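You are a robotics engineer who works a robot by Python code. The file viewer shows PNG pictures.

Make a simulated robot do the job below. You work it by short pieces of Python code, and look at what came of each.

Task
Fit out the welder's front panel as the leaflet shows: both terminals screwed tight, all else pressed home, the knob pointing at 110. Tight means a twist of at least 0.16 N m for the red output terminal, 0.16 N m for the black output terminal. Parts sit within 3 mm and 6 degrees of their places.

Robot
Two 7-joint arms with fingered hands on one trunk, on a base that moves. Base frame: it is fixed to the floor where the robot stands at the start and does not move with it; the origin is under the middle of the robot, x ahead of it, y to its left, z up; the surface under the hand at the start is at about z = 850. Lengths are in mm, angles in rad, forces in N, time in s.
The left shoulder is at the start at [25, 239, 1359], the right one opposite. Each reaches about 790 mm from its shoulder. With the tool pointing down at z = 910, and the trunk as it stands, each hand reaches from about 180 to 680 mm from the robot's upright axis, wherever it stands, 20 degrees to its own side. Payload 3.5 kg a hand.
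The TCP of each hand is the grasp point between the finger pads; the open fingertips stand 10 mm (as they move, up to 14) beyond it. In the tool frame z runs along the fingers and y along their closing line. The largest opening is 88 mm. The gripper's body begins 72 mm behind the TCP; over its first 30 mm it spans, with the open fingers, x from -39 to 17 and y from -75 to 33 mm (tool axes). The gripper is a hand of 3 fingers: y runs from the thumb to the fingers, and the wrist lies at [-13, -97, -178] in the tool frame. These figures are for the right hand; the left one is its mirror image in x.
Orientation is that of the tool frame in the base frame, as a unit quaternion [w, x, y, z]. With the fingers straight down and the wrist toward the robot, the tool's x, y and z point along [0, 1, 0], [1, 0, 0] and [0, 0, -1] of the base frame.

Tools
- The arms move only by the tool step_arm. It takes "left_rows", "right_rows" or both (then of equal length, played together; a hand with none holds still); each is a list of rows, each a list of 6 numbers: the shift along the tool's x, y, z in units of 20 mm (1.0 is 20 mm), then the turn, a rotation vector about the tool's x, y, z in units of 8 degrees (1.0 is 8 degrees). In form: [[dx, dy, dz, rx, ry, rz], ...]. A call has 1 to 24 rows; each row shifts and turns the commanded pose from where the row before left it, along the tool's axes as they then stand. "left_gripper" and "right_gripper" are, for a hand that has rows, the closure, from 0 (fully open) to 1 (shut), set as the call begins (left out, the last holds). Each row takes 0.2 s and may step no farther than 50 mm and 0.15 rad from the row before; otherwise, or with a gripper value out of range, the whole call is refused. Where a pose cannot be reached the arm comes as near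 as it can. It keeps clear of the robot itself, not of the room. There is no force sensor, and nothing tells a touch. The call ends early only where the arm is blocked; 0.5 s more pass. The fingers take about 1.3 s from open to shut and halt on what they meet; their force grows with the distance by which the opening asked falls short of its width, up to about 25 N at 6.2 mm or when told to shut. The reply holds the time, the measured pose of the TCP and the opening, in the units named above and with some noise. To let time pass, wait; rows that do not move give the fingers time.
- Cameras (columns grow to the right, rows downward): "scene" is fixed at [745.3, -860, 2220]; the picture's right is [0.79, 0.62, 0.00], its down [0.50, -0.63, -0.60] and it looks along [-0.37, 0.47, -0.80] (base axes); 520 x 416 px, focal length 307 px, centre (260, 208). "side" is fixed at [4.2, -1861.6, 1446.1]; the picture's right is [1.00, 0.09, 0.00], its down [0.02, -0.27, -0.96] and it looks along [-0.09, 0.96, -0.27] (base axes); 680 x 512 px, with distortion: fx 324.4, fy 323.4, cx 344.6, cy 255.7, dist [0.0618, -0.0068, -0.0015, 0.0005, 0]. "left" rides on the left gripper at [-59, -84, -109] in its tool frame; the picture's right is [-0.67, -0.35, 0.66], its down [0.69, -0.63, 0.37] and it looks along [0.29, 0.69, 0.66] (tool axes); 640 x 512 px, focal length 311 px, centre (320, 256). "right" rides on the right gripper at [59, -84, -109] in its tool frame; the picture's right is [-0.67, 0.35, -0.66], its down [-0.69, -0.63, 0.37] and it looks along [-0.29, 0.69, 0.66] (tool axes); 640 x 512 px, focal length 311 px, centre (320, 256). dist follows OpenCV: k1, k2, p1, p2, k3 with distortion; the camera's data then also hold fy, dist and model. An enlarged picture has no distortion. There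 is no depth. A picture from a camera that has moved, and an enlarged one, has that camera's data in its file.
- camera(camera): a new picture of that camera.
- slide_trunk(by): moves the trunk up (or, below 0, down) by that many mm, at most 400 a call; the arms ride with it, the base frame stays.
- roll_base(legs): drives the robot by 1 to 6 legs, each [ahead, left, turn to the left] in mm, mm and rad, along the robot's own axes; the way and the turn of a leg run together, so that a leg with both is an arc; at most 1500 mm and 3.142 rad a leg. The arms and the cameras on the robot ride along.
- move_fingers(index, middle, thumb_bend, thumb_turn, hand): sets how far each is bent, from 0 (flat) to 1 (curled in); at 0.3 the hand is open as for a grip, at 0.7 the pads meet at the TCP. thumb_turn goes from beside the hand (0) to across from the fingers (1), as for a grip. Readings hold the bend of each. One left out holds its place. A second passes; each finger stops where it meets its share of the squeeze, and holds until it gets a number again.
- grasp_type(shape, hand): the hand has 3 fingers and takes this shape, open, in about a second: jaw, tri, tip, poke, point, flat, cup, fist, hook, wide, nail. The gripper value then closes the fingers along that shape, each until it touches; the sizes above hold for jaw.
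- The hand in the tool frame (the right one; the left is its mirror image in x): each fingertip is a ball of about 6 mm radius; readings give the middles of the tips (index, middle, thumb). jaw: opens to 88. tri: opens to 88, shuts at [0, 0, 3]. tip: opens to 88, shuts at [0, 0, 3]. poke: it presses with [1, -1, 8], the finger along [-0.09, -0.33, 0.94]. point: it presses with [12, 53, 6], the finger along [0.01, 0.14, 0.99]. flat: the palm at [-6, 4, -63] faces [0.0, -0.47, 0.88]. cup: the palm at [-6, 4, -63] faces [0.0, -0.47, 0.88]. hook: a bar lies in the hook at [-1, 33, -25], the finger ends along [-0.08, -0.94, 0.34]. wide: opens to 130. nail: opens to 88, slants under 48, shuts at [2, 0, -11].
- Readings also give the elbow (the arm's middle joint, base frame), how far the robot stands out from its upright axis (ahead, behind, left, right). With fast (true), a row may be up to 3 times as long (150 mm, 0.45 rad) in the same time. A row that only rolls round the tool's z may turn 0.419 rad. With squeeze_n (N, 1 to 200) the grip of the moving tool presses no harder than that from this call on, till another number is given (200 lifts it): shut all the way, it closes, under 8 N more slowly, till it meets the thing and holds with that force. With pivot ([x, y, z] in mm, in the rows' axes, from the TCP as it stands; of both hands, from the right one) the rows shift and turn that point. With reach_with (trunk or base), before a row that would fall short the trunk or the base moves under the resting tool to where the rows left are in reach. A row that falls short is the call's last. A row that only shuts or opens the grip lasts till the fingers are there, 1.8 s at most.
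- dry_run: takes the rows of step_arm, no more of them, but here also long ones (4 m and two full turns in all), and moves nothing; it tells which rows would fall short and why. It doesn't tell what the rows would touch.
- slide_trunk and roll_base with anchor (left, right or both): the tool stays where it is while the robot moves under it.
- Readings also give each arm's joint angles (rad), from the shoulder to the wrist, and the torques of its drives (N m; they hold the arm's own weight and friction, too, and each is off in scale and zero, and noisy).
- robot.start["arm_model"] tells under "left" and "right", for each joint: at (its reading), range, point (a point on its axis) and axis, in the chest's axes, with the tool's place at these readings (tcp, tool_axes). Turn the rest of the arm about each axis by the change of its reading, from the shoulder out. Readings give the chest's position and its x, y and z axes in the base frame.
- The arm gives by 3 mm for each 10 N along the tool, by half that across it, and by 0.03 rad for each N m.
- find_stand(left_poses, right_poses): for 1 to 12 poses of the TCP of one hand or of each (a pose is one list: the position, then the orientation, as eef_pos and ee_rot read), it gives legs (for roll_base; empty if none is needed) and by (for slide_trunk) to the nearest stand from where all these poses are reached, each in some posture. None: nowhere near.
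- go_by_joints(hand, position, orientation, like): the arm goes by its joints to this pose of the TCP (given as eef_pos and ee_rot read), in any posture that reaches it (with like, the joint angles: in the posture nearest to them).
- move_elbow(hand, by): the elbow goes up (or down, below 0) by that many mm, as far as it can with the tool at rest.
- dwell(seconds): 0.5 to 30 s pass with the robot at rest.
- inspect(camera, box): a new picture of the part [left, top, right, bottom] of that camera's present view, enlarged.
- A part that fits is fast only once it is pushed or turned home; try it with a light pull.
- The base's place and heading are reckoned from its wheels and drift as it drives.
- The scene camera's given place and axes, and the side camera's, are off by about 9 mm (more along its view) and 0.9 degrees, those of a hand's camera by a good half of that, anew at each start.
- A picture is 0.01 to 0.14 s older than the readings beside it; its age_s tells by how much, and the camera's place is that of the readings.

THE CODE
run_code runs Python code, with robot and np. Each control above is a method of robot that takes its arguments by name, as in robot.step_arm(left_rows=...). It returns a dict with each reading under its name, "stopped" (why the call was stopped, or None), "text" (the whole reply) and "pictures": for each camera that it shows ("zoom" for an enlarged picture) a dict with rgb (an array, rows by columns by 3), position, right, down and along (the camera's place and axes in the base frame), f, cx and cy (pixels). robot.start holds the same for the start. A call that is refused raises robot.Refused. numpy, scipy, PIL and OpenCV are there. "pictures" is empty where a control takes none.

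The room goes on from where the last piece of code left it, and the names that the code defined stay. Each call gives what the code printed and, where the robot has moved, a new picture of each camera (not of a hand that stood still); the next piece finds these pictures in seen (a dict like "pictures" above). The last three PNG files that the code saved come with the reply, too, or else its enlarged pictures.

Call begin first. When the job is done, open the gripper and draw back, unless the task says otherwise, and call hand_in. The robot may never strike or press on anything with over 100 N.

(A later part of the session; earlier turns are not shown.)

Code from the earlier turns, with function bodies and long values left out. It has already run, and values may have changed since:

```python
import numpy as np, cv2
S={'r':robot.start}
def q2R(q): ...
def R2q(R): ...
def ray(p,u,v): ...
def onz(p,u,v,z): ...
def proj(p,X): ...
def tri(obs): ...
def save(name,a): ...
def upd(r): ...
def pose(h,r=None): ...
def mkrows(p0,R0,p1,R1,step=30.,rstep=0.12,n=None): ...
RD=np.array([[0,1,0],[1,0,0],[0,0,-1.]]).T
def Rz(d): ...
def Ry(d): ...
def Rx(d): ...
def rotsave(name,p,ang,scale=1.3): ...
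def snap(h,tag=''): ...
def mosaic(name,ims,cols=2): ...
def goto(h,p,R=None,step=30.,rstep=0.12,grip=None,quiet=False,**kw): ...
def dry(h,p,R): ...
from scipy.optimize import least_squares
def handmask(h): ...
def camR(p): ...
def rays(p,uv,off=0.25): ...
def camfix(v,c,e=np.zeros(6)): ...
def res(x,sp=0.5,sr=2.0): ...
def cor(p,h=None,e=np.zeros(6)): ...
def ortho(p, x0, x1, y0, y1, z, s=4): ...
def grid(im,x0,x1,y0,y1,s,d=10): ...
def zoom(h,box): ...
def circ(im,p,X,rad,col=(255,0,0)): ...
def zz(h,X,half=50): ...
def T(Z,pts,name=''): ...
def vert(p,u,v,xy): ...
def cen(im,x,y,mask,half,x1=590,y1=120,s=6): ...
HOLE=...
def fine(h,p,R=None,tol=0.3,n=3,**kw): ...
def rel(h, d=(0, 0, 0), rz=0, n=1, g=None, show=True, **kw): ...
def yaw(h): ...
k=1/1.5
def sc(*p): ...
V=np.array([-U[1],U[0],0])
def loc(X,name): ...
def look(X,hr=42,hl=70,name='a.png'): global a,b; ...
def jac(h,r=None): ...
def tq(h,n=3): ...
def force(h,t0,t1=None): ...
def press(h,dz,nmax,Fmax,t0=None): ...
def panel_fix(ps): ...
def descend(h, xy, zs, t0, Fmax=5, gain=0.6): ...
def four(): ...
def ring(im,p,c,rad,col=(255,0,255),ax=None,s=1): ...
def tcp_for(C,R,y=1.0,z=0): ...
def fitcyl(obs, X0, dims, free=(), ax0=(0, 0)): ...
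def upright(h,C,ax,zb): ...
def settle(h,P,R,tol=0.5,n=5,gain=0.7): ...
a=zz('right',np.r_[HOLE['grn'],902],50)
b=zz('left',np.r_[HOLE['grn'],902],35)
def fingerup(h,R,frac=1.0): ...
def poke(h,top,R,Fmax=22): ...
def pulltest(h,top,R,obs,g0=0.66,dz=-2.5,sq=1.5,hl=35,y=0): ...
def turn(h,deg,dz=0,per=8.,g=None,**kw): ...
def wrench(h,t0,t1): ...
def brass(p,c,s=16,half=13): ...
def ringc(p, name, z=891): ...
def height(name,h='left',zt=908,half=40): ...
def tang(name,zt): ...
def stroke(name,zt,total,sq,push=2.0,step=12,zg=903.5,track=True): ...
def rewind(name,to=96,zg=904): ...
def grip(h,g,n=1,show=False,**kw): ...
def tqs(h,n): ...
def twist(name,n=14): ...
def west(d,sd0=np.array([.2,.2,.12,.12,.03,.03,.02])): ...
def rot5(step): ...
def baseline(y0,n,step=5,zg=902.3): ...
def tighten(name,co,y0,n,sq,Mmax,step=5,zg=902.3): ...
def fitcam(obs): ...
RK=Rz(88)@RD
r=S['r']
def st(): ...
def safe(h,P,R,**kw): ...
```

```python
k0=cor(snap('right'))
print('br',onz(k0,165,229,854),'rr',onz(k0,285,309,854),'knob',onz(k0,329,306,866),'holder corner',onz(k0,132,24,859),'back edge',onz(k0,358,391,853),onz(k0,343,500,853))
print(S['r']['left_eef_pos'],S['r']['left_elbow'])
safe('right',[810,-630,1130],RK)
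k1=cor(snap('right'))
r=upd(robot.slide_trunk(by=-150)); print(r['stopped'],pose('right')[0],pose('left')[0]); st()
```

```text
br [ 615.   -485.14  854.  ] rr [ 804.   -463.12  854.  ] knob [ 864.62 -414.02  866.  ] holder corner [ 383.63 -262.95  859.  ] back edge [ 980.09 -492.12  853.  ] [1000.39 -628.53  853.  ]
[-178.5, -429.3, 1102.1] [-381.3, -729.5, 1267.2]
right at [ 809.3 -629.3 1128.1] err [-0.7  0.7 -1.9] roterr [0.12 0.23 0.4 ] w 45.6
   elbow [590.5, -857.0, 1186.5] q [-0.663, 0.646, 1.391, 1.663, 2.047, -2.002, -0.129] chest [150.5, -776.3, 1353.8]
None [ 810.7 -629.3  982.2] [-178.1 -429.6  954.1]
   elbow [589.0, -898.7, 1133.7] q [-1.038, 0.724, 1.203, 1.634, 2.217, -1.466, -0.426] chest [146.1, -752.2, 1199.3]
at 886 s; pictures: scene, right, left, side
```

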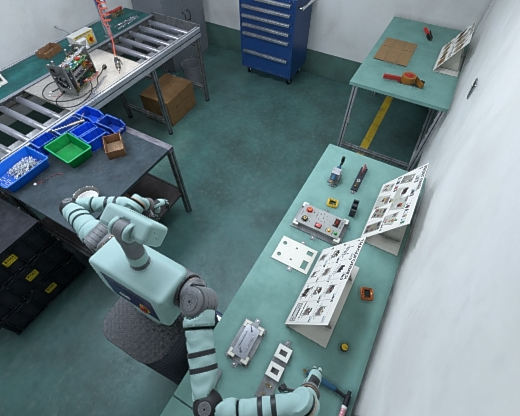

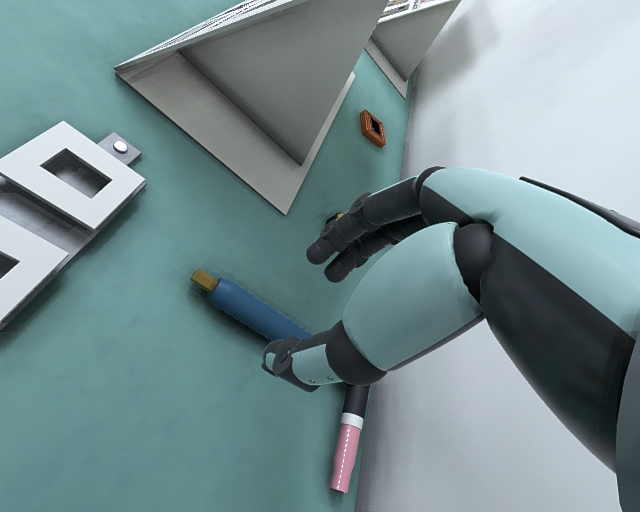

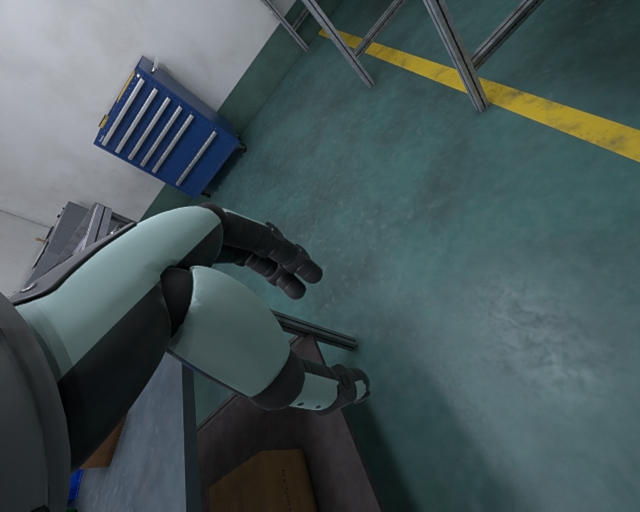

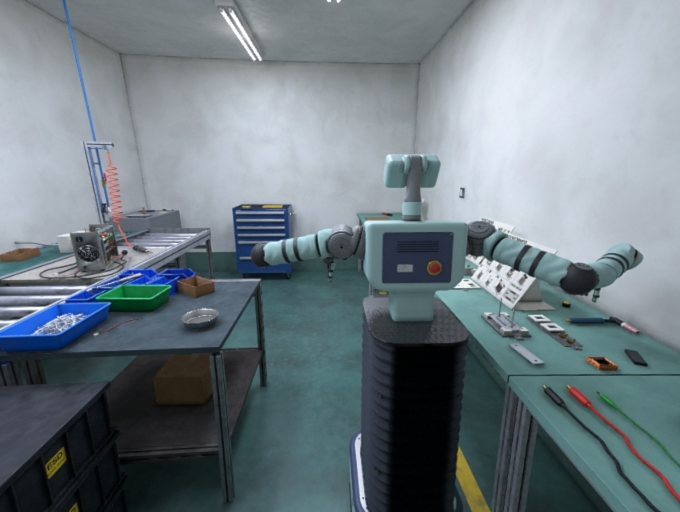

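```python
LC=np.array([764,-470,1116.]); LB=np.array([615,-485,854.])
def segd(a0,a1,b0,b1):
    t=np.linspace(0,1,40)[:,None]; A_=a0+(a1-a0)*t; B_=b0+(b1-b0)*t
    return np.linalg.norm(A_[:,None]-B_[None],axis=2).min()
def clear():
    p,R=pose('right'); w=p+R@[-13,-97,-178]; e=np.array(S['r']['right_elbow']); cam=p+R@[59,-84,-109]
    top=LC+400*V
    print('   forearm',round(min(segd(w,e,LC,LB),segd(w,e,LC,top))),'hand',round(min(segd(p,w,LC,LB),segd(p,w,LC,top))),'cam',round(segd(cam,cam,LC,LB)))
KZ=[]
safe('right',[860,-560,950],RK); clear()
safe('right',[865,-480,935],RK); clear()
print(dry('right',[864,-415,868],RK))
KZ.append(zz('right',[864,-415,865],40))
save('a.png',KZ[0]['rgb'])
```

```text
right at [ 859.2 -559.1  946.8] err [-0.8  0.9 -3.2] roterr [0.   0.11 0.05] w 45.6
   elbow [635.9, -824.5, 1110.0] q [-0.777, 0.904, 1.084, 1.344, 2.093, -1.47, -0.452] chest [146.9, -750.5, 1202.9]
   forearm 214 hand 183 cam 179
right at [ 864.6 -478.3  935.3] err [-0.4  1.7  0.3] roterr [0.   0.11 0.05] w 45.6
   elbow [656.5, -766.3, 1107.7] q [-0.592, 1.037, 0.927, 1.227, 2.0, -1.393, -0.407] chest [147.0, -750.0, 1202.9]
   forearm 152 hand 143 cam 112
every row is in reach
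right fingertips at the last pose, as now bent (base frame): [[857.0, -389.0, 866.0], [871.0, -389.0, 866.0], [862.0, -446.0, 867.0]]
at 889 s; pictures: scene, right, side, a.png
```

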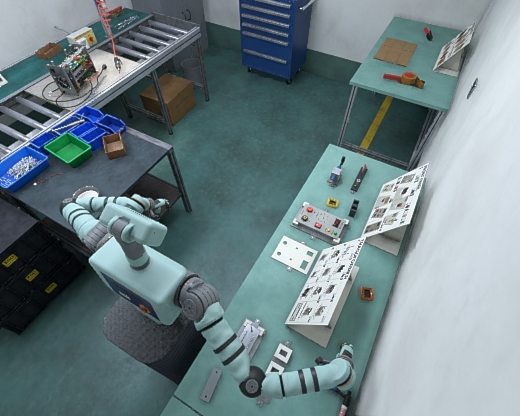

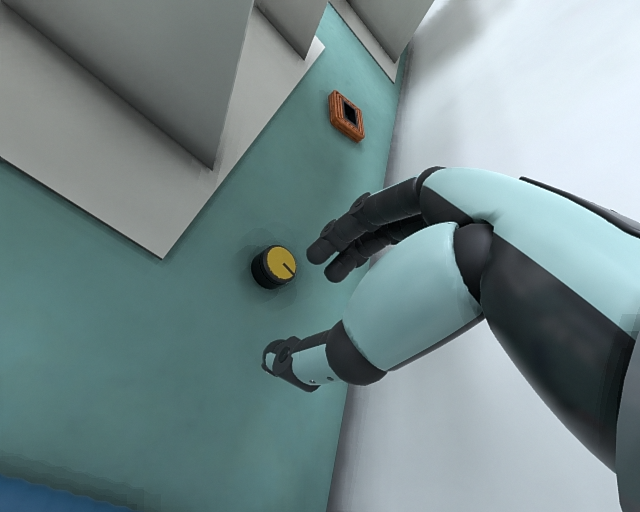

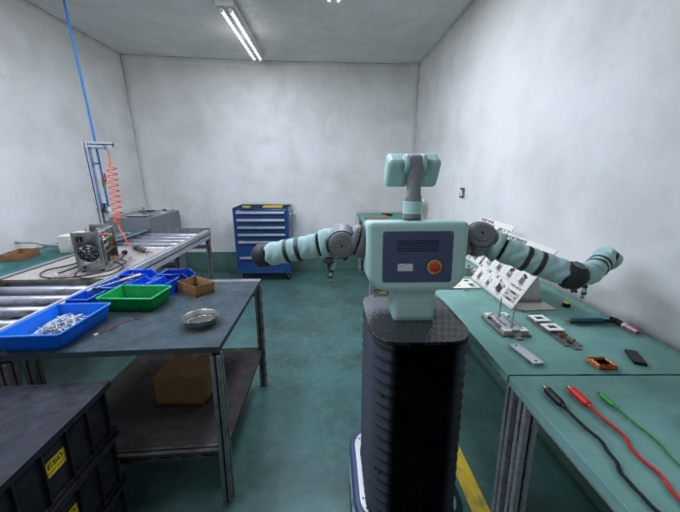

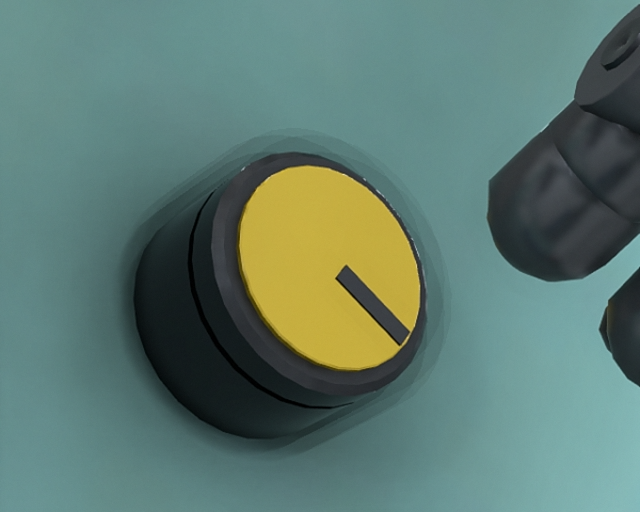

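```python
safe('right',[866,-412,905],RK,step=15); clear()
KZ.append(zz('right',[864,-415,865],50))
def knobfit(p,c,half=22,s=16):
    im=ortho(p,c[0]-half,c[0]+half,c[1]-half,c[1]+half,c[2],s).astype(float)
    m=((im[...,0]-im[...,2])>45)&(im[...,1]>0.6*im[...,0]); m=cv2.morphologyEx(m.astype(np.uint8),cv2.MORPH_OPEN,np.ones((5,5)))
    cs,_=cv2.findContours(m,cv2.RETR_EXTERNAL,cv2.CHAIN_APPROX_NONE); cc=max(cs,key=cv2.contourArea)
    hull=np.zeros_like(m); cv2.fillPoly(hull,[cv2.convexHull(cc)],1)
    q=cv2.findContours(hull,cv2.RETR_EXTERNAL,cv2.CHAIN_APPROX_NONE)[0][0][:,0,:].astype(float)
    XY=np.c_[c[0]+half-(q[:,1]+.5)/s,c[1]+half-(q[:,0]+.5)/s]
    x=least_squares(lambda x:np.linalg.norm(XY-x[:2],axis=1)-x[2],[*XY.mean(0),10],loss='cauchy',f_scale=0.1).x
    d=(cv2.erode(hull,np.ones((9,9)))>0)&(m==0); n,lab,stt,_=cv2.connectedComponentsWithStats(d.astype(np.uint8))
    vv,uu=np.nonzero(lab==1+np.argmax(stt[1:,4])); Q=np.c_[c[0]+half-(vv+.5)/s,c[1]+half-(uu+.5)/s]
    dd=Q.mean(0)-x[:2]; w_,e_=np.linalg.eigh(np.cov(Q.T)); e=e_[:,1]*np.sign(e_[:,1]@dd)
    return np.r_[x[:2],c[2]],x[2],np.degrees(np.arctan2(dd[1],dd[0])),np.degrees(np.arctan2(e[1],e[0]))
f=[knobfit(p_,[866,-414,870]) for p_ in KZ]; print(f)
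KT=T(KZ,[proj(p_,f_[0]) for p_,f_ in zip(KZ,f)],'knob top')
f=[knobfit(p_,KT) for p_ in KZ]; print(f)
ims=[]
for z in KZ:
    im=z['rgb'].copy()
    for dz,r_ in [(0,f[0][1]),(-2,13),(-KT[2]+853,13)]: ring(im,z,KT+[0,0,dz],r_)
    ims.append(im)
mosaic('a.png',ims)
```

```text
right at [ 864.9 -412.2  906.3] err [-1.1 -0.2  1.3] roterr [-0.11  0.12  0.05] w 45.6
   elbow [661.3, -706.0, 1092.6] q [-0.34, 1.101, 0.728, 1.056, 1.904, -1.323, -0.433] chest [148.5, -752.0, 1203.1]
   forearm 108 hand 122 cam 86
[(array([ 863.8 , -419.07,  870.  ]), np.float64(12.605593504043382), np.float64(-1.1848199682640372), np.float64(-5.541800649720644)), (array([ 864.16, -418.56,  870.  ]), np.float64(12.55425797024812), np.float64(-15.885308950416697), np.float64(-56.75538123496101))]
knob top [ 864.34 -418.13  869.  ] [0.21 0.21]
[(array([ 864.13, -418.25,  869.  ]), np.float64(12.676866649422474), np.float64(-1.1468140867772576), np.float64(-5.55080247356223)), (array([ 864.56, -418.04,  869.  ]), np.float64(12.643542426810274), np.float64(-15.79328743755092), np.float64(-56.32813830168437))]
at 891 s; pictures: scene, right, side, a.png
```

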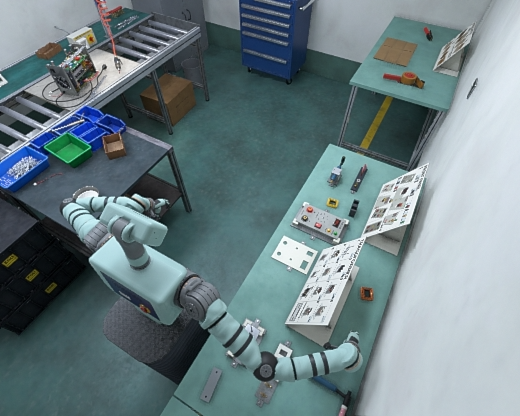

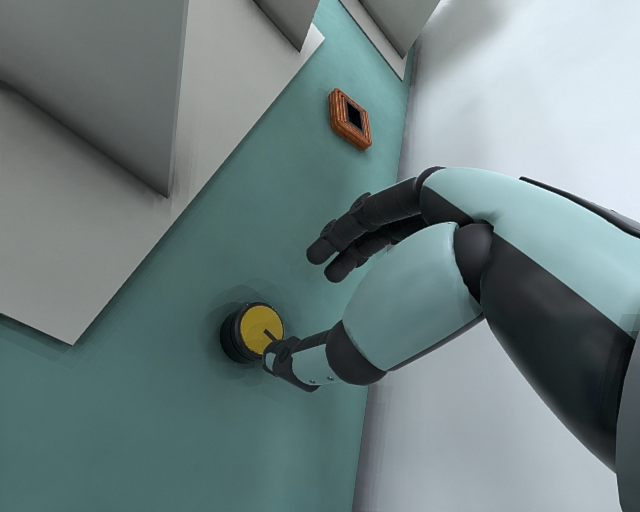

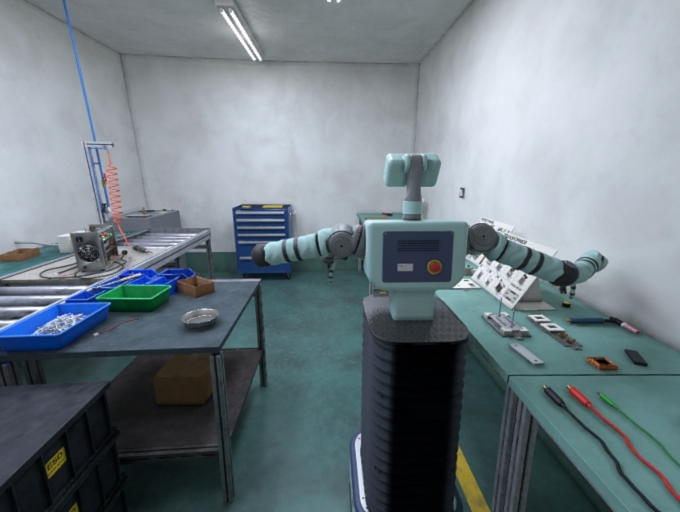

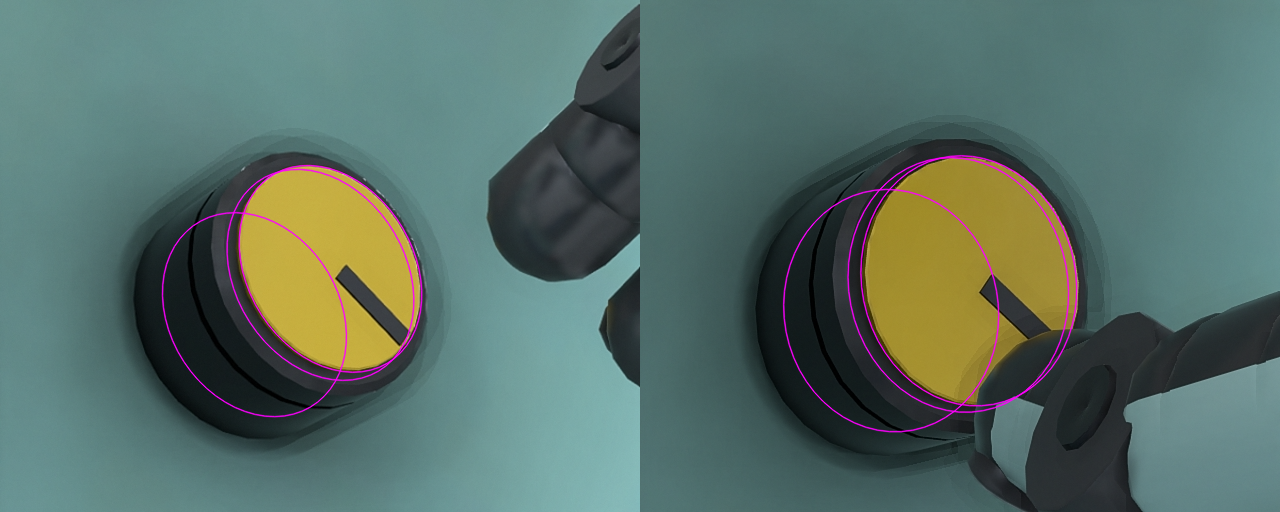

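```python
grip('right',0.42,n=2)
goto('right',tcp_for(KT,RK,y=-0.5,z=16),RK,step=10)
settle('right',tcp_for(KT,RK,y=-0.5,z=-3.5),RK,tol=0.6); clear()
a0=zz('right',KT,75)
grip('right',1.0,squeeze_n=5); grip('right',1.0,n=3,squeeze_n=12,show=True)
a1=zz('right',KT,75); print(KT-pose('right')[0])
rel('right',[0,0,24],n=3)
a2=zz('right',KT+[0,0,24],75); mosaic('a.png',[a0,a1,a2],3)
```

```text
right at [ 866.1 -418.   884. ] err [ 1.74 -0.37 -1.  ] roterr [0.   0.11 0.05] w 49.6
settled [ 864.5 -418.1  866.4] err [ 0.14 -0.47  0.9 ] [-0.12 -0.46 -0.06]
   forearm 119 hand 137 cam 105
grip 1.0 w 23.1 [[7.7, 17.2, 2.5], [-8.3, 16.7, 3.3], [0.0, -18.8, 2.6]] [864.3, -418.2, 866.8]
[0.04 0.07 2.2 ]
right [ 864.4 -417.7  891.5] yaw 87.94 tilt [ 0.57 -0.12] w 23.2 tq [0.38, 13.01, 3.9, 1.48, 0.29, 0.26, -0.08]
at 898 s; pictures: scene, right, side, a.png
```

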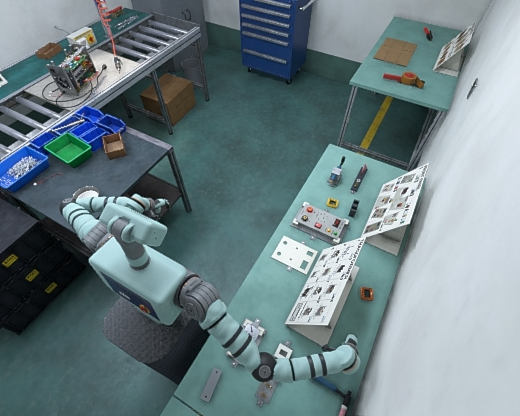

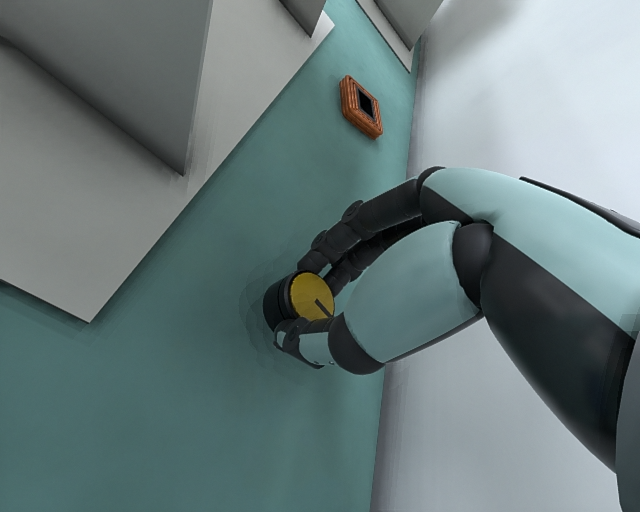

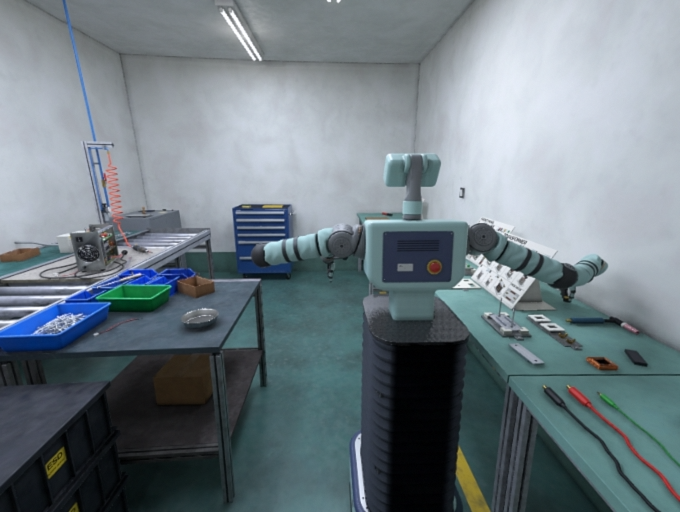

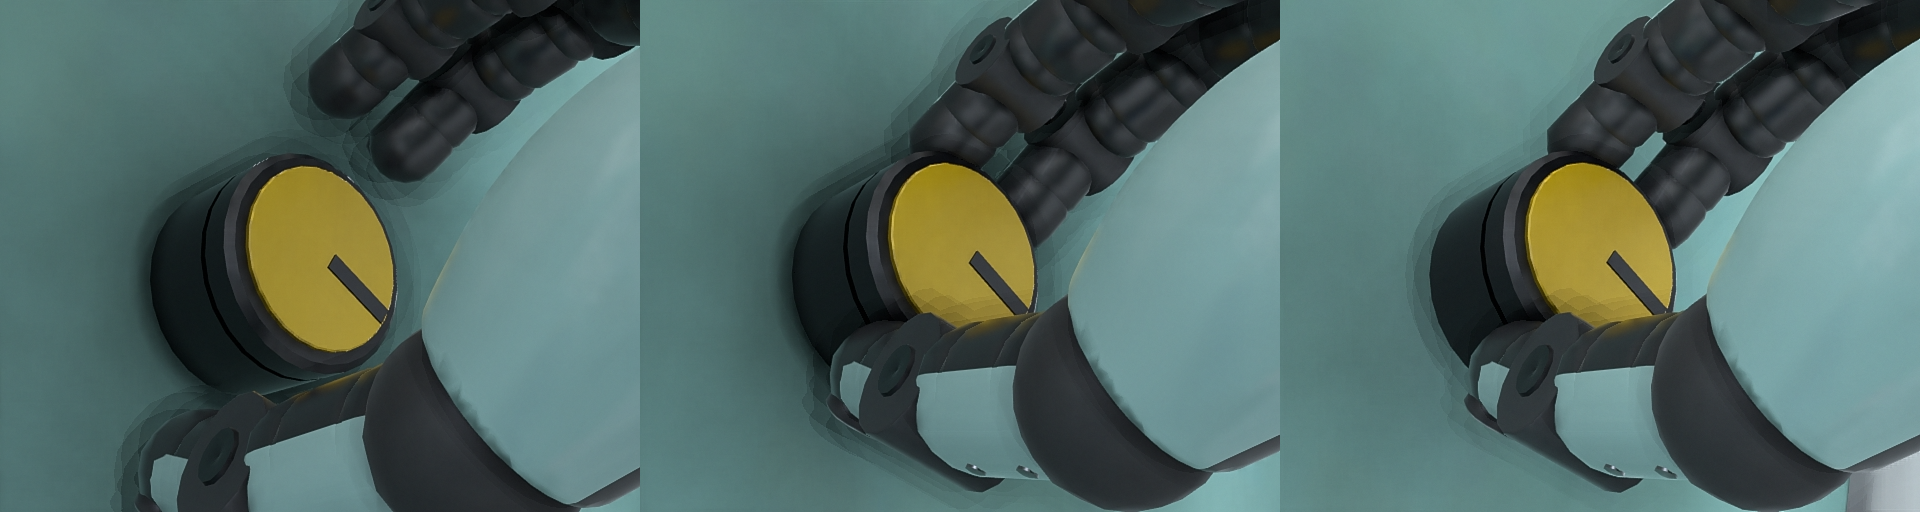

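```python
ok=all(safe('right',P,RK) for P in ([865,-480,935],[860,-560,950],[810,-630,982]))
if ok:
    r=upd(robot.slide_trunk(by=150)); print(r['stopped'],pose('right')[0],pose('left')[0],r['trunk travel left (down, up)']); st()
    ok=all(safe('right',P,RK) for P in ([700,-620,1110],[620,-480,1110],[520,-345,1090]))
    if ok: safe('right',[350,-315,1085],Rz(110)@RD)
print(S['r']['right_width'],S['r']['stands out'])
```

```text
right at [ 865.9 -481.5  933.9] err [ 0.9 -1.5 -1.1] roterr [0.   0.   0.05] w 22.7
   elbow [656.0, -765.3, 1104.3] q [-0.593, 1.037, 0.922, 1.218, 2.004, -1.388, -0.417] chest [147.4, -751.4, 1201.2]
right at [ 859.5 -559.9  949.5] err [-0.5  0.1 -0.5] roterr [ 0.11 -0.    0.05] w 22.6
   elbow [637.1, -825.5, 1112.5] q [-0.787, 0.909, 1.082, 1.344, 2.1, -1.461, -0.456] chest [147.4, -751.7, 1201.2]
right at [ 808.9 -630.3  982.9] err [-1.1 -0.3  0.9] roterr [ 0.    0.11 -0.06] w 22.6
   elbow [588.5, -887.4, 1102.7] q [-0.908, 0.675, 1.286, 1.641, 2.155, -1.644, -0.323] chest [147.2, -752.7, 1202.3]
None [ 810.4 -628.9 1132.1] [-177.4 -430.3 1101.3] [-427.0, 27.0]
   elbow [602.5, -917.9, 1293.2] q [-1.1, 0.789, 1.141, 1.653, 2.169, -1.393, -0.387] chest [151.1, -778.4, 1352.7]
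right at [ 698.3 -620.5 1109.8] err [-1.7 -0.5 -0.2] roterr [ 0.    0.11 -0.06] w 22.6
   elbow [534.3, -932.6, 1206.5] q [-0.923, 0.452, 1.183, 2.136, 1.932, -1.614, -0.045] chest [150.8, -777.6, 1352.3]
right at [ 620.3 -478.9 1110.7] err [0.3 1.1 0.7] roterr [-0.11  0.12  0.05] w 22.6
   elbow [599.3, -842.8, 1188.7] q [-0.665, 0.695, 0.85, 2.304, 1.58, -1.613, 0.492] chest [150.0, -777.4, 1353.8]
right at [ 521.8 -345.1 1089.8] err [ 1.8 -0.1 -0.2] roterr [ 0.23 -0.23 -0.18] w 22.4
   elbow [611.8, -696.5, 1156.2] q [-0.175, 0.831, 0.3, 2.213, 1.244, -1.721, 0.922] chest [149.9, -776.3, 1353.7]
right at [ 347.7 -315.9 1086.3] err [-2.3 -0.9  1.3] roterr [-0.19 -0.27 -0.08] w 22.4
   elbow [562.1, -595.7, 1138.6] q [0.194, 0.724, -0.161, 2.225, 1.201, -1.829, 0.97] chest [149.4, -775.8, 1355.0]
22.4 [452.0, 239.0, 594.0, 509.0]
at 911 s; pictures: scene, right, left, side
```

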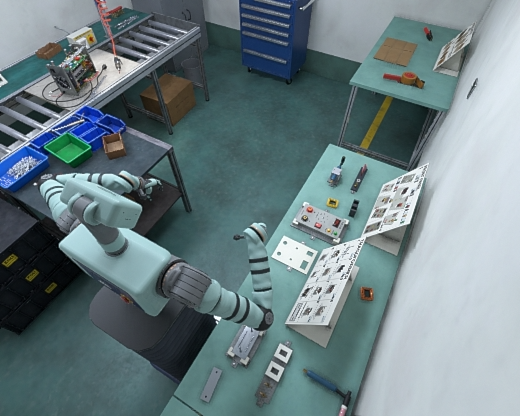

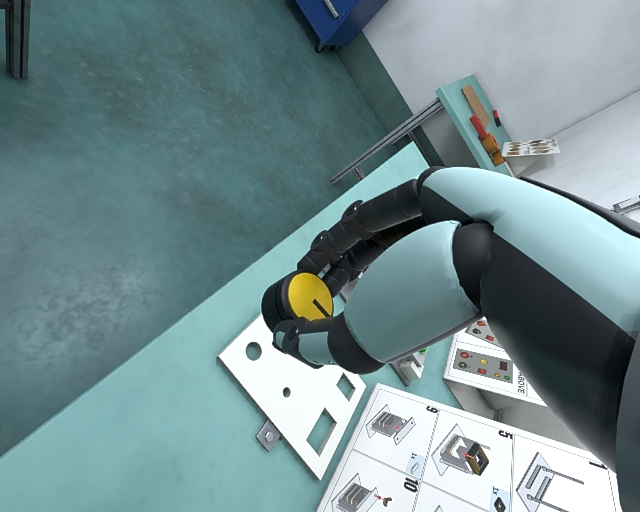

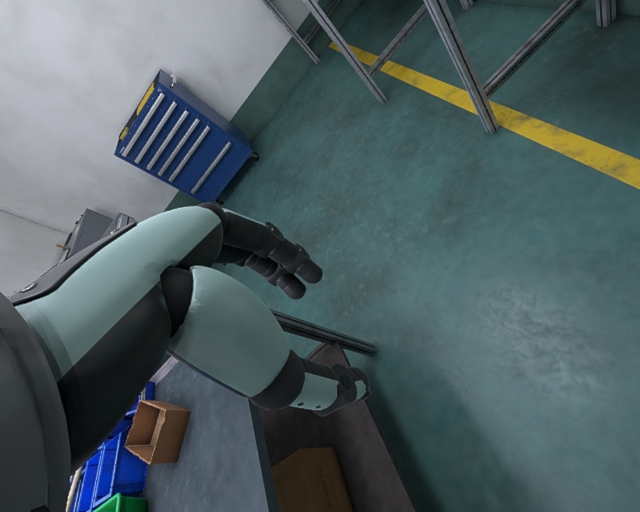

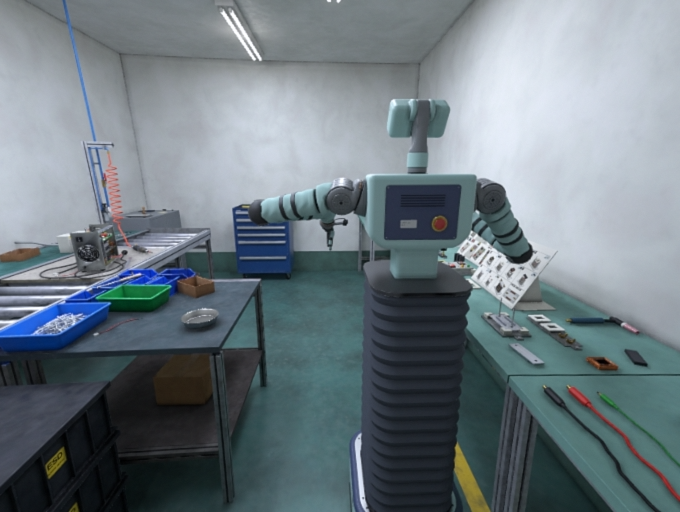

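```python
r=upd(robot.roll_base(legs=[[-60,43,0]])); print(r['robot x, y, heading'],r['stopped'])
r=upd(robot.roll_base(legs=[[0,0,np.radians(10)-r['robot x, y, heading'][2]]])); print(r['robot x, y, heading'],r['stopped'])
x,y,th=r['robot x, y, heading']; d=Rz(-np.degrees(th))@np.array([20-x,-15-y,0])
r=upd(robot.roll_base(legs=[[float(d[0]),float(d[1]),0]])); print(r['robot x, y, heading'],r['stopped'])
print(pose('right')[0],yaw('right'),pose('left')[0],yaw('left'),r['right_width'])
```

```text
[110.1, -811.0, 1.705] None
[112.5, -807.7, 0.171] None
[12.4, -13.3, 0.167] None
[ 456.2 -202.3 1084.7] 22.17492178598764 [ 323.1  321.3 1103.2] 9.978005153695893 22.8
at 921 s; pictures: scene, right, left, side
```

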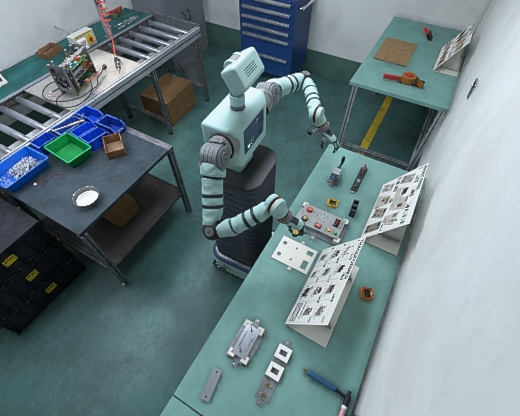

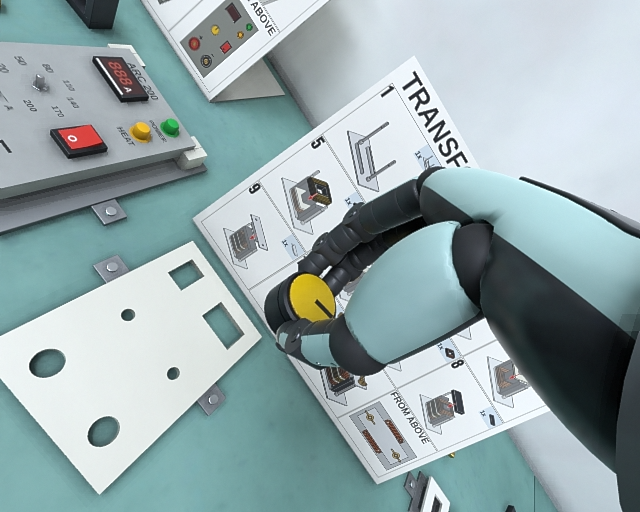

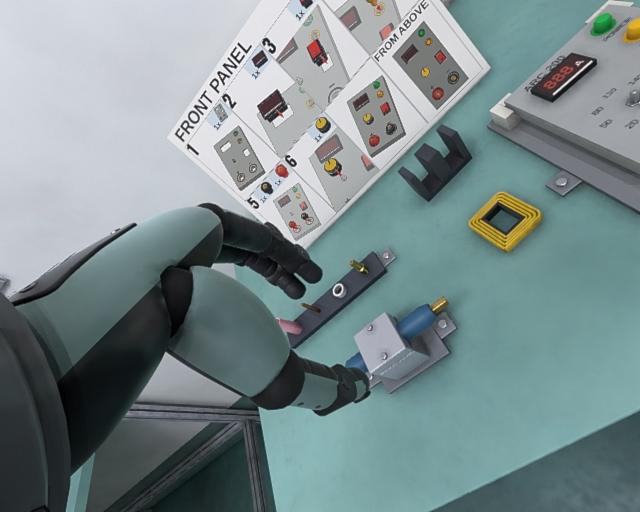

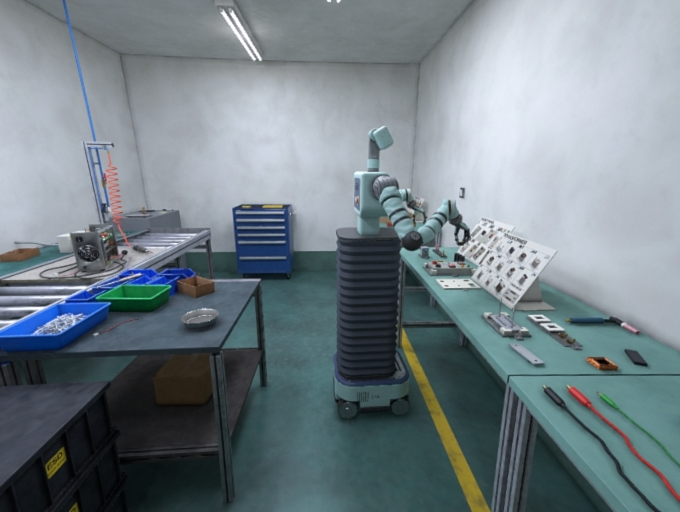

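```python
safe('left',[400,200,1030],Rz(-20)@RD)
safe('right',[450,-70,1030],Rz(45)@RD)
pl=cor(snap('left')); pr=cor(snap('right'))
mosaic('a.png',[grid(ortho(p_,345,595,-30,130,891,4),345,595,-30,130,4) for p_ in (pl,pr)])
```

```text
left at [ 398.   199.9 1029.1] err [-2.  -0.1 -0.9] roterr [ 0.09  0.07 -0.36] w 51.7
   elbow [183.8, -428.0, 1136.7] q [0.192, 0.724, -0.159, 2.225, 1.203, -1.827, 0.967] chest [-11.3, -20.6, 1354.5]
right at [ 450.2  -71.  1029.9] err [ 0.2 -1.  -0.1] roterr [-0.21  0.09 -0.03] w 22.8
   elbow [216.9, -355.6, 1110.1] q [0.333, 0.513, -0.457, 2.018, 1.063, -1.627, 0.63] chest [-10.8, -20.4, 1355.0]
at 925 s; pictures: scene, right, left, side, a.png
```

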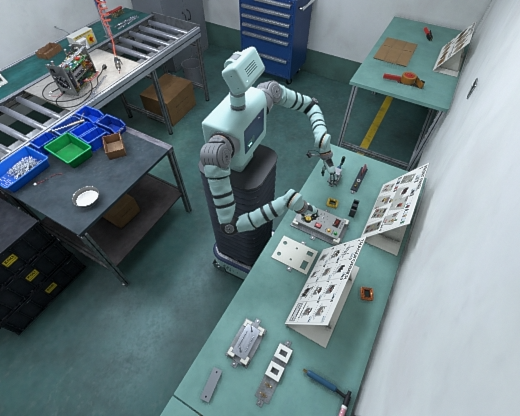

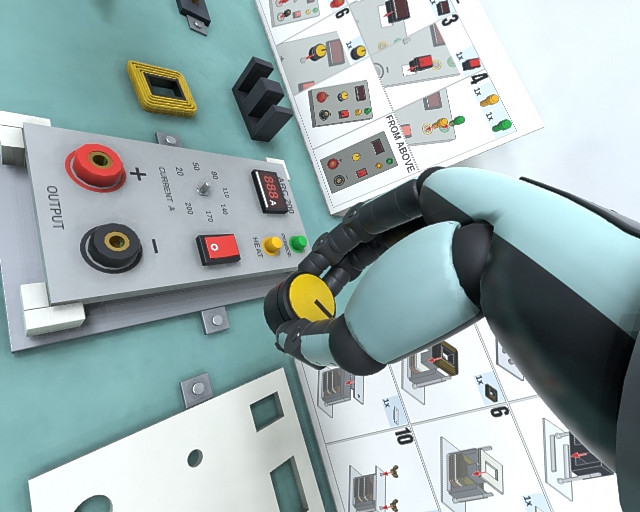

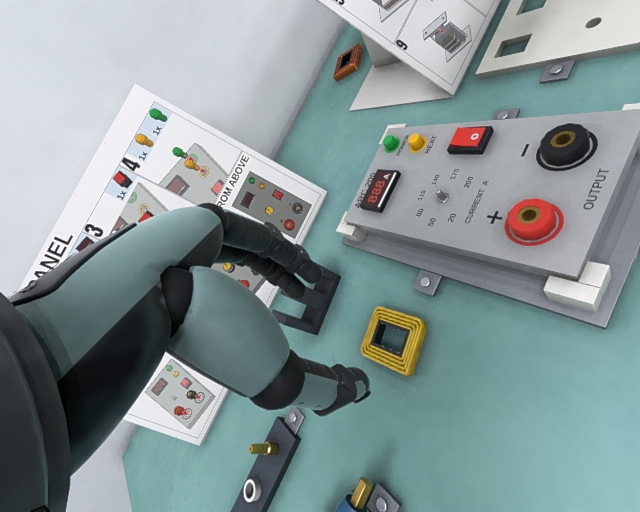

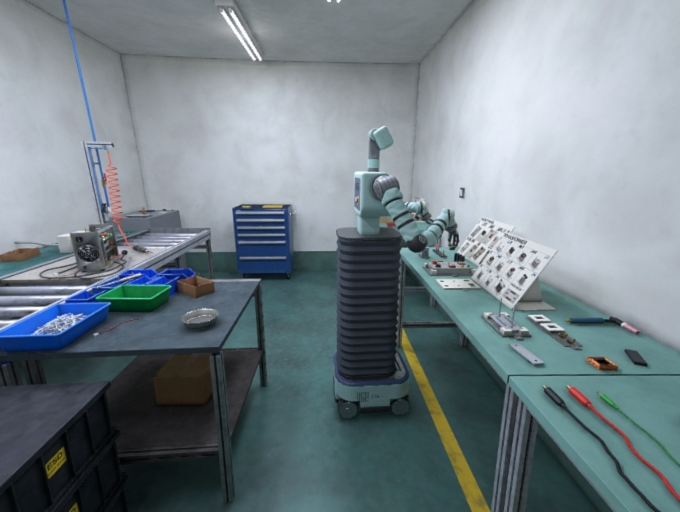

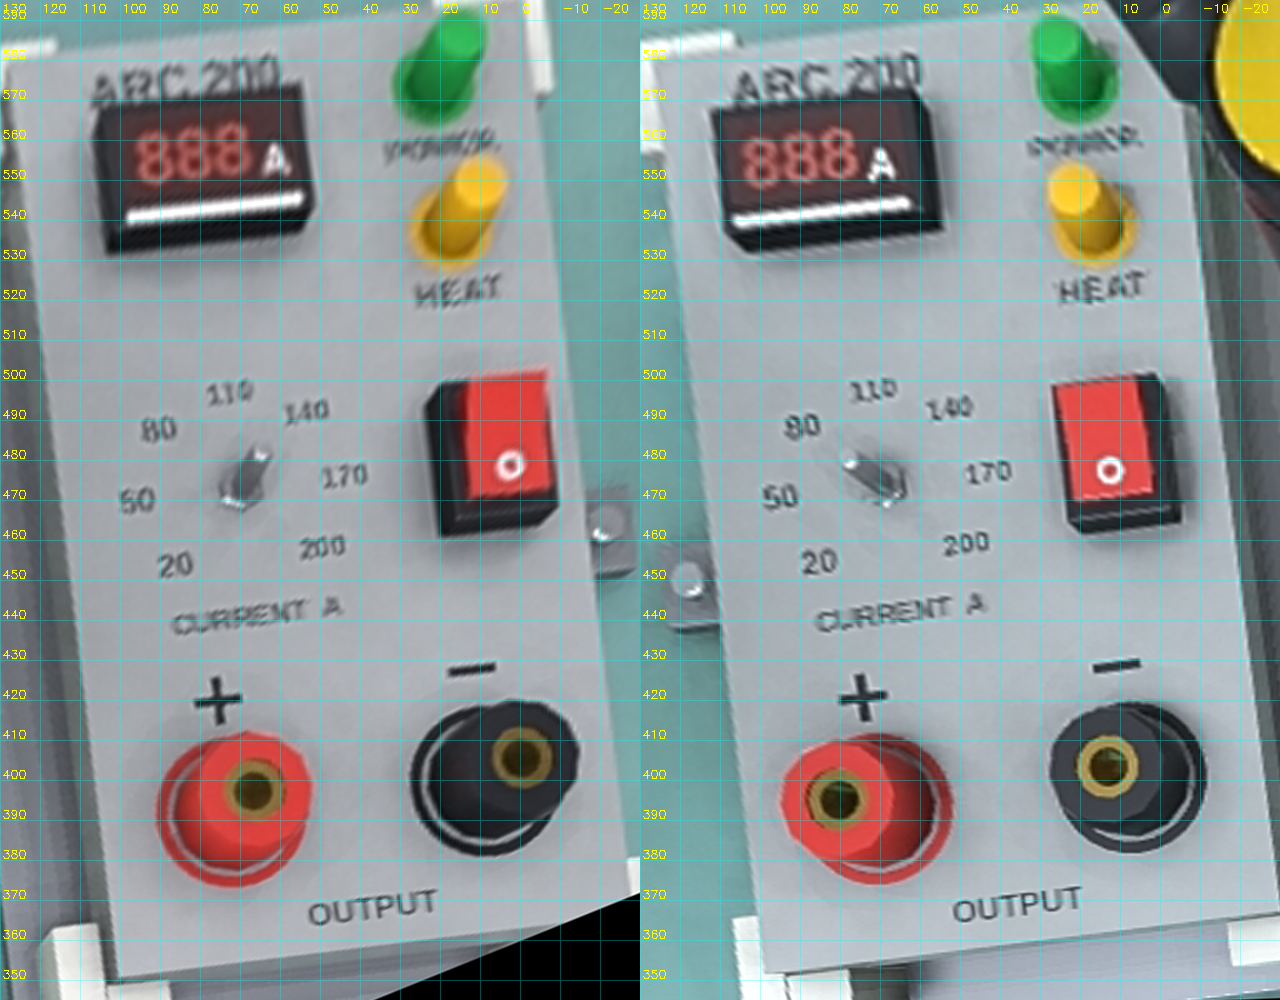

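```python
for n_ in HOLE: HOLE[n_]=HOLE[n_]+[9.9,0.4]
safe('left',[390,230,965],Rz(-25)@RD)
RN=Rz(101)@RD
safe('right',[470,30,990],RN)
safe('right',np.r_[HOLE['shaft'],945],RN,step=12)
look(np.r_[HOLE['shaft'],922],hr=85,hl=50)
```

```text
left at [391.3 231.5 965.4] err [1.3 1.5 0.4] roterr [-0.29 -0.18  0.09] w 51.7
   elbow [216.9, -355.6, 1110.1] q [0.332, 0.513, -0.457, 2.016, 1.061, -1.625, 0.628] chest [-10.8, -20.3, 1355.0]
right at [470.3  30.3 989.3] err [ 0.3  0.3 -0.7] roterr [0.11 0.01 0.25] w 22.8
   elbow [298.8, -270.6, 1151.3] q [0.696, 0.34, -0.62, 1.349, 1.649, -1.564, -0.476] chest [-10.6, -19.5, 1354.5]
right at [472.9  70.  946.1] err [-0.8  0.6  1.1] roterr [0.09 0.24 0.14] w 22.8
   elbow [296.4, -223.7, 1147.3] q [0.737, 0.194, -0.641, 1.094, 1.55, -1.431, -0.635] chest [-10.6, -19.2, 1354.5]
at 930 s; pictures: scene, right, left, side, a.png
```

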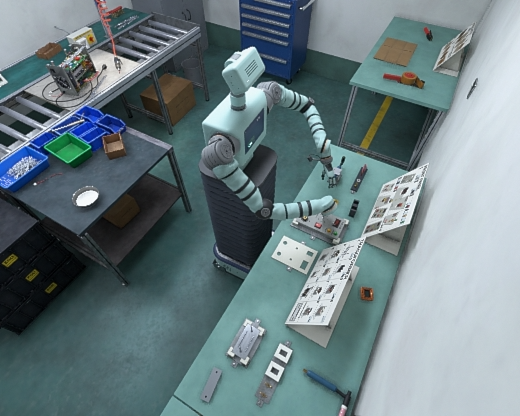

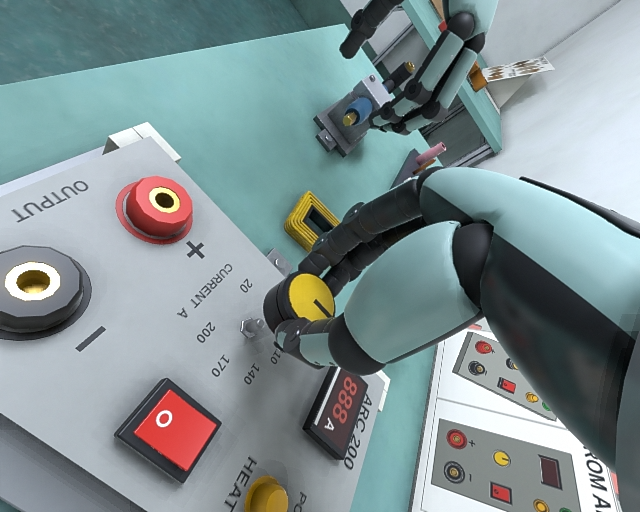

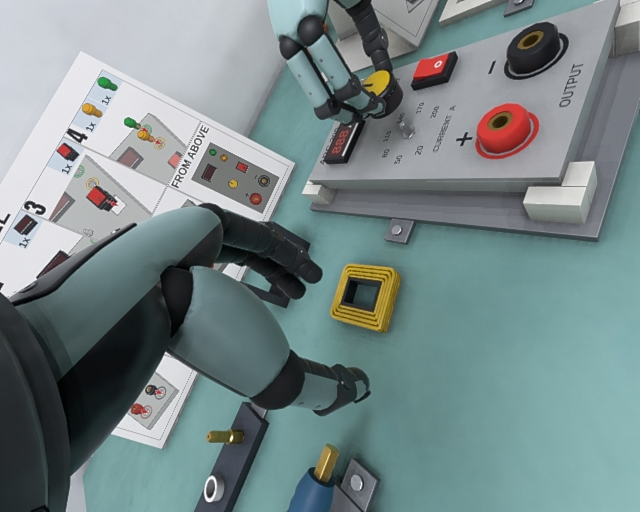

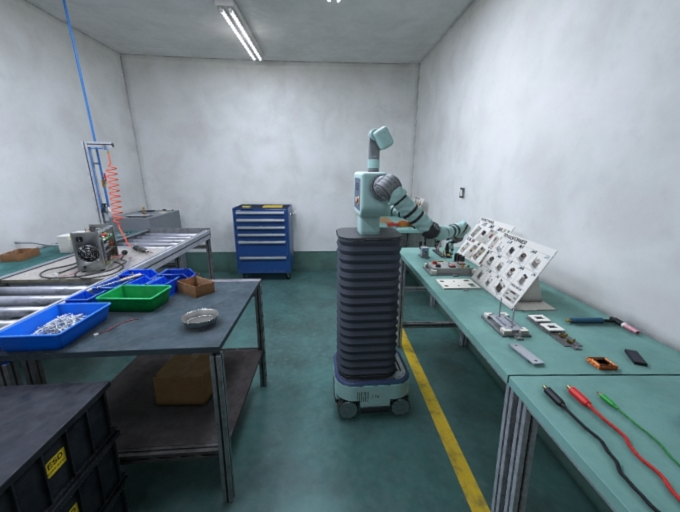

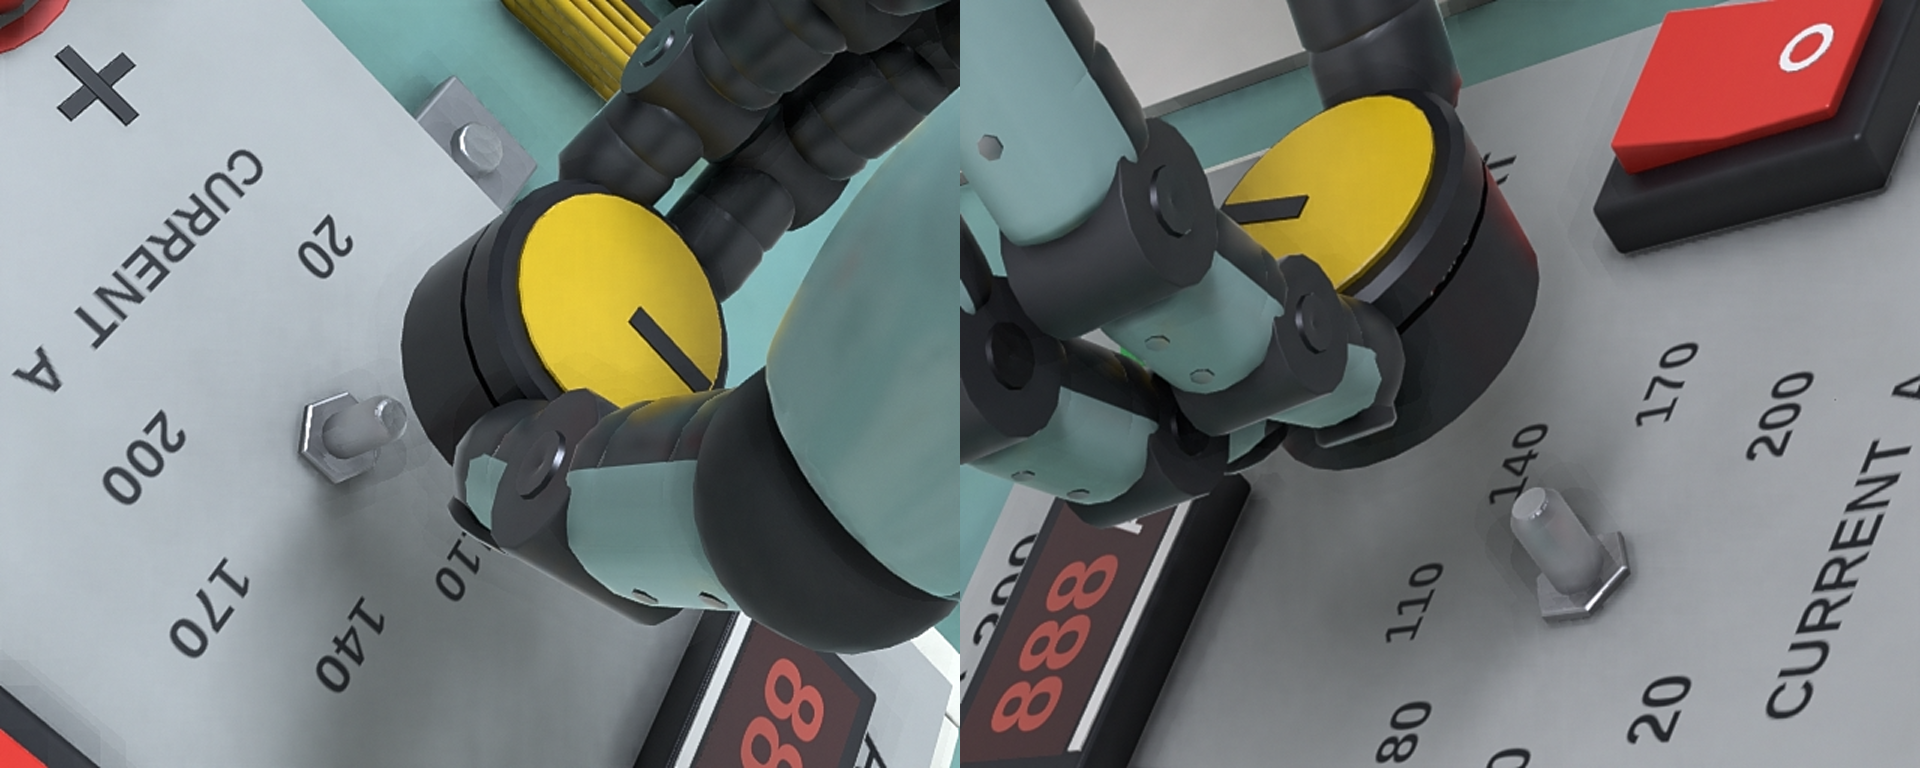

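```python
KD=dict(rt=12.65,z0=0,rb=16,zb=17)
obs=[(a,('c','rt','z0'),[(520,290),(527,240),(560,202),(600,195),(660,220),(705,275),(723,345),(537,350)]),(a,('c','rb','zb'),[(402,345),(415,295),(412,400),(440,452)]),
(b,('c','rt','z0'),[(430,96),(474,140),(462,200),(420,255),(385,285),(350,120),(300,160),(270,197)]),(b,('c','rb','zb'),[(578,275),(560,340),(510,410),(440,458),(380,470),(340,462)])]
C,ax,d=fitcyl(obs,pose('right')[0]+[0,0,2],KD,free=('rt','rb','zb'))
SH=T([a,b],sc((390,416),(569,503)),'shaft tip')
print('tcp',pose('right')[0],'bottom',C-ax*d['zb'])
for z,p0,p1 in ((a,(635,313),(706,388)),(b,(345,207),(268,214))):
    e=onz(z,p1[0]*k,p1[1]*k,C[2]+.5)-onz(z,p0[0]*k,p0[1]*k,C[2]+.5); print('pointer',np.degrees(np.arctan2(e[1],e[0])))
L110=onz(b,454*k,602*k,891); print('110',L110,np.degrees(np.arctan2(*(L110-SH)[[1,0]])))
e=onz(a,326*k,247*k,891)-onz(a,144*k,458*k,891); print('heading from 20-200',np.degrees(np.arctan2(-e[0],e[1])))
ims=[]
for z in (a,b):
    im=cv2.resize(z['rgb'],None,fx=1.5,fy=1.5,interpolation=cv2.INTER_CUBIC)
    for dz,r_ in [(0,d['rt']),(-d['zb'],d['rb'])]: ring(im,z,C+ax*dz,r_,(255,0,255),ax=ax,s=1.5)
    for zz_,r_ in ((SH[2],2),(893,3),(893,6)): ring(im,z,np.r_[SH[:2],zz_],r_,(0,255,0),s=1.5)
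    ims.append(im)
mosaic('b.png',ims)
```

```text
top [472.12  70.03 948.49] tilt deg [-6.62  0.6 ] {'rt': np.float64(12.42), 'rb': np.float64(15.27), 'zb': np.float64(18.51)} rms 0.2
shaft tip [473.13  69.27 903.95] [0.58 0.58]
tcp [472.9  70.  946.1] bottom [474.26  69.84 930.1 ]
pointer 7.2648815605679395
pointer -4.617267286464422
110 [497.59  72.23 891.  ] 6.912068217222792
heading from 20-200 6.892817003280765
at 930 s; pictures: b.png
```

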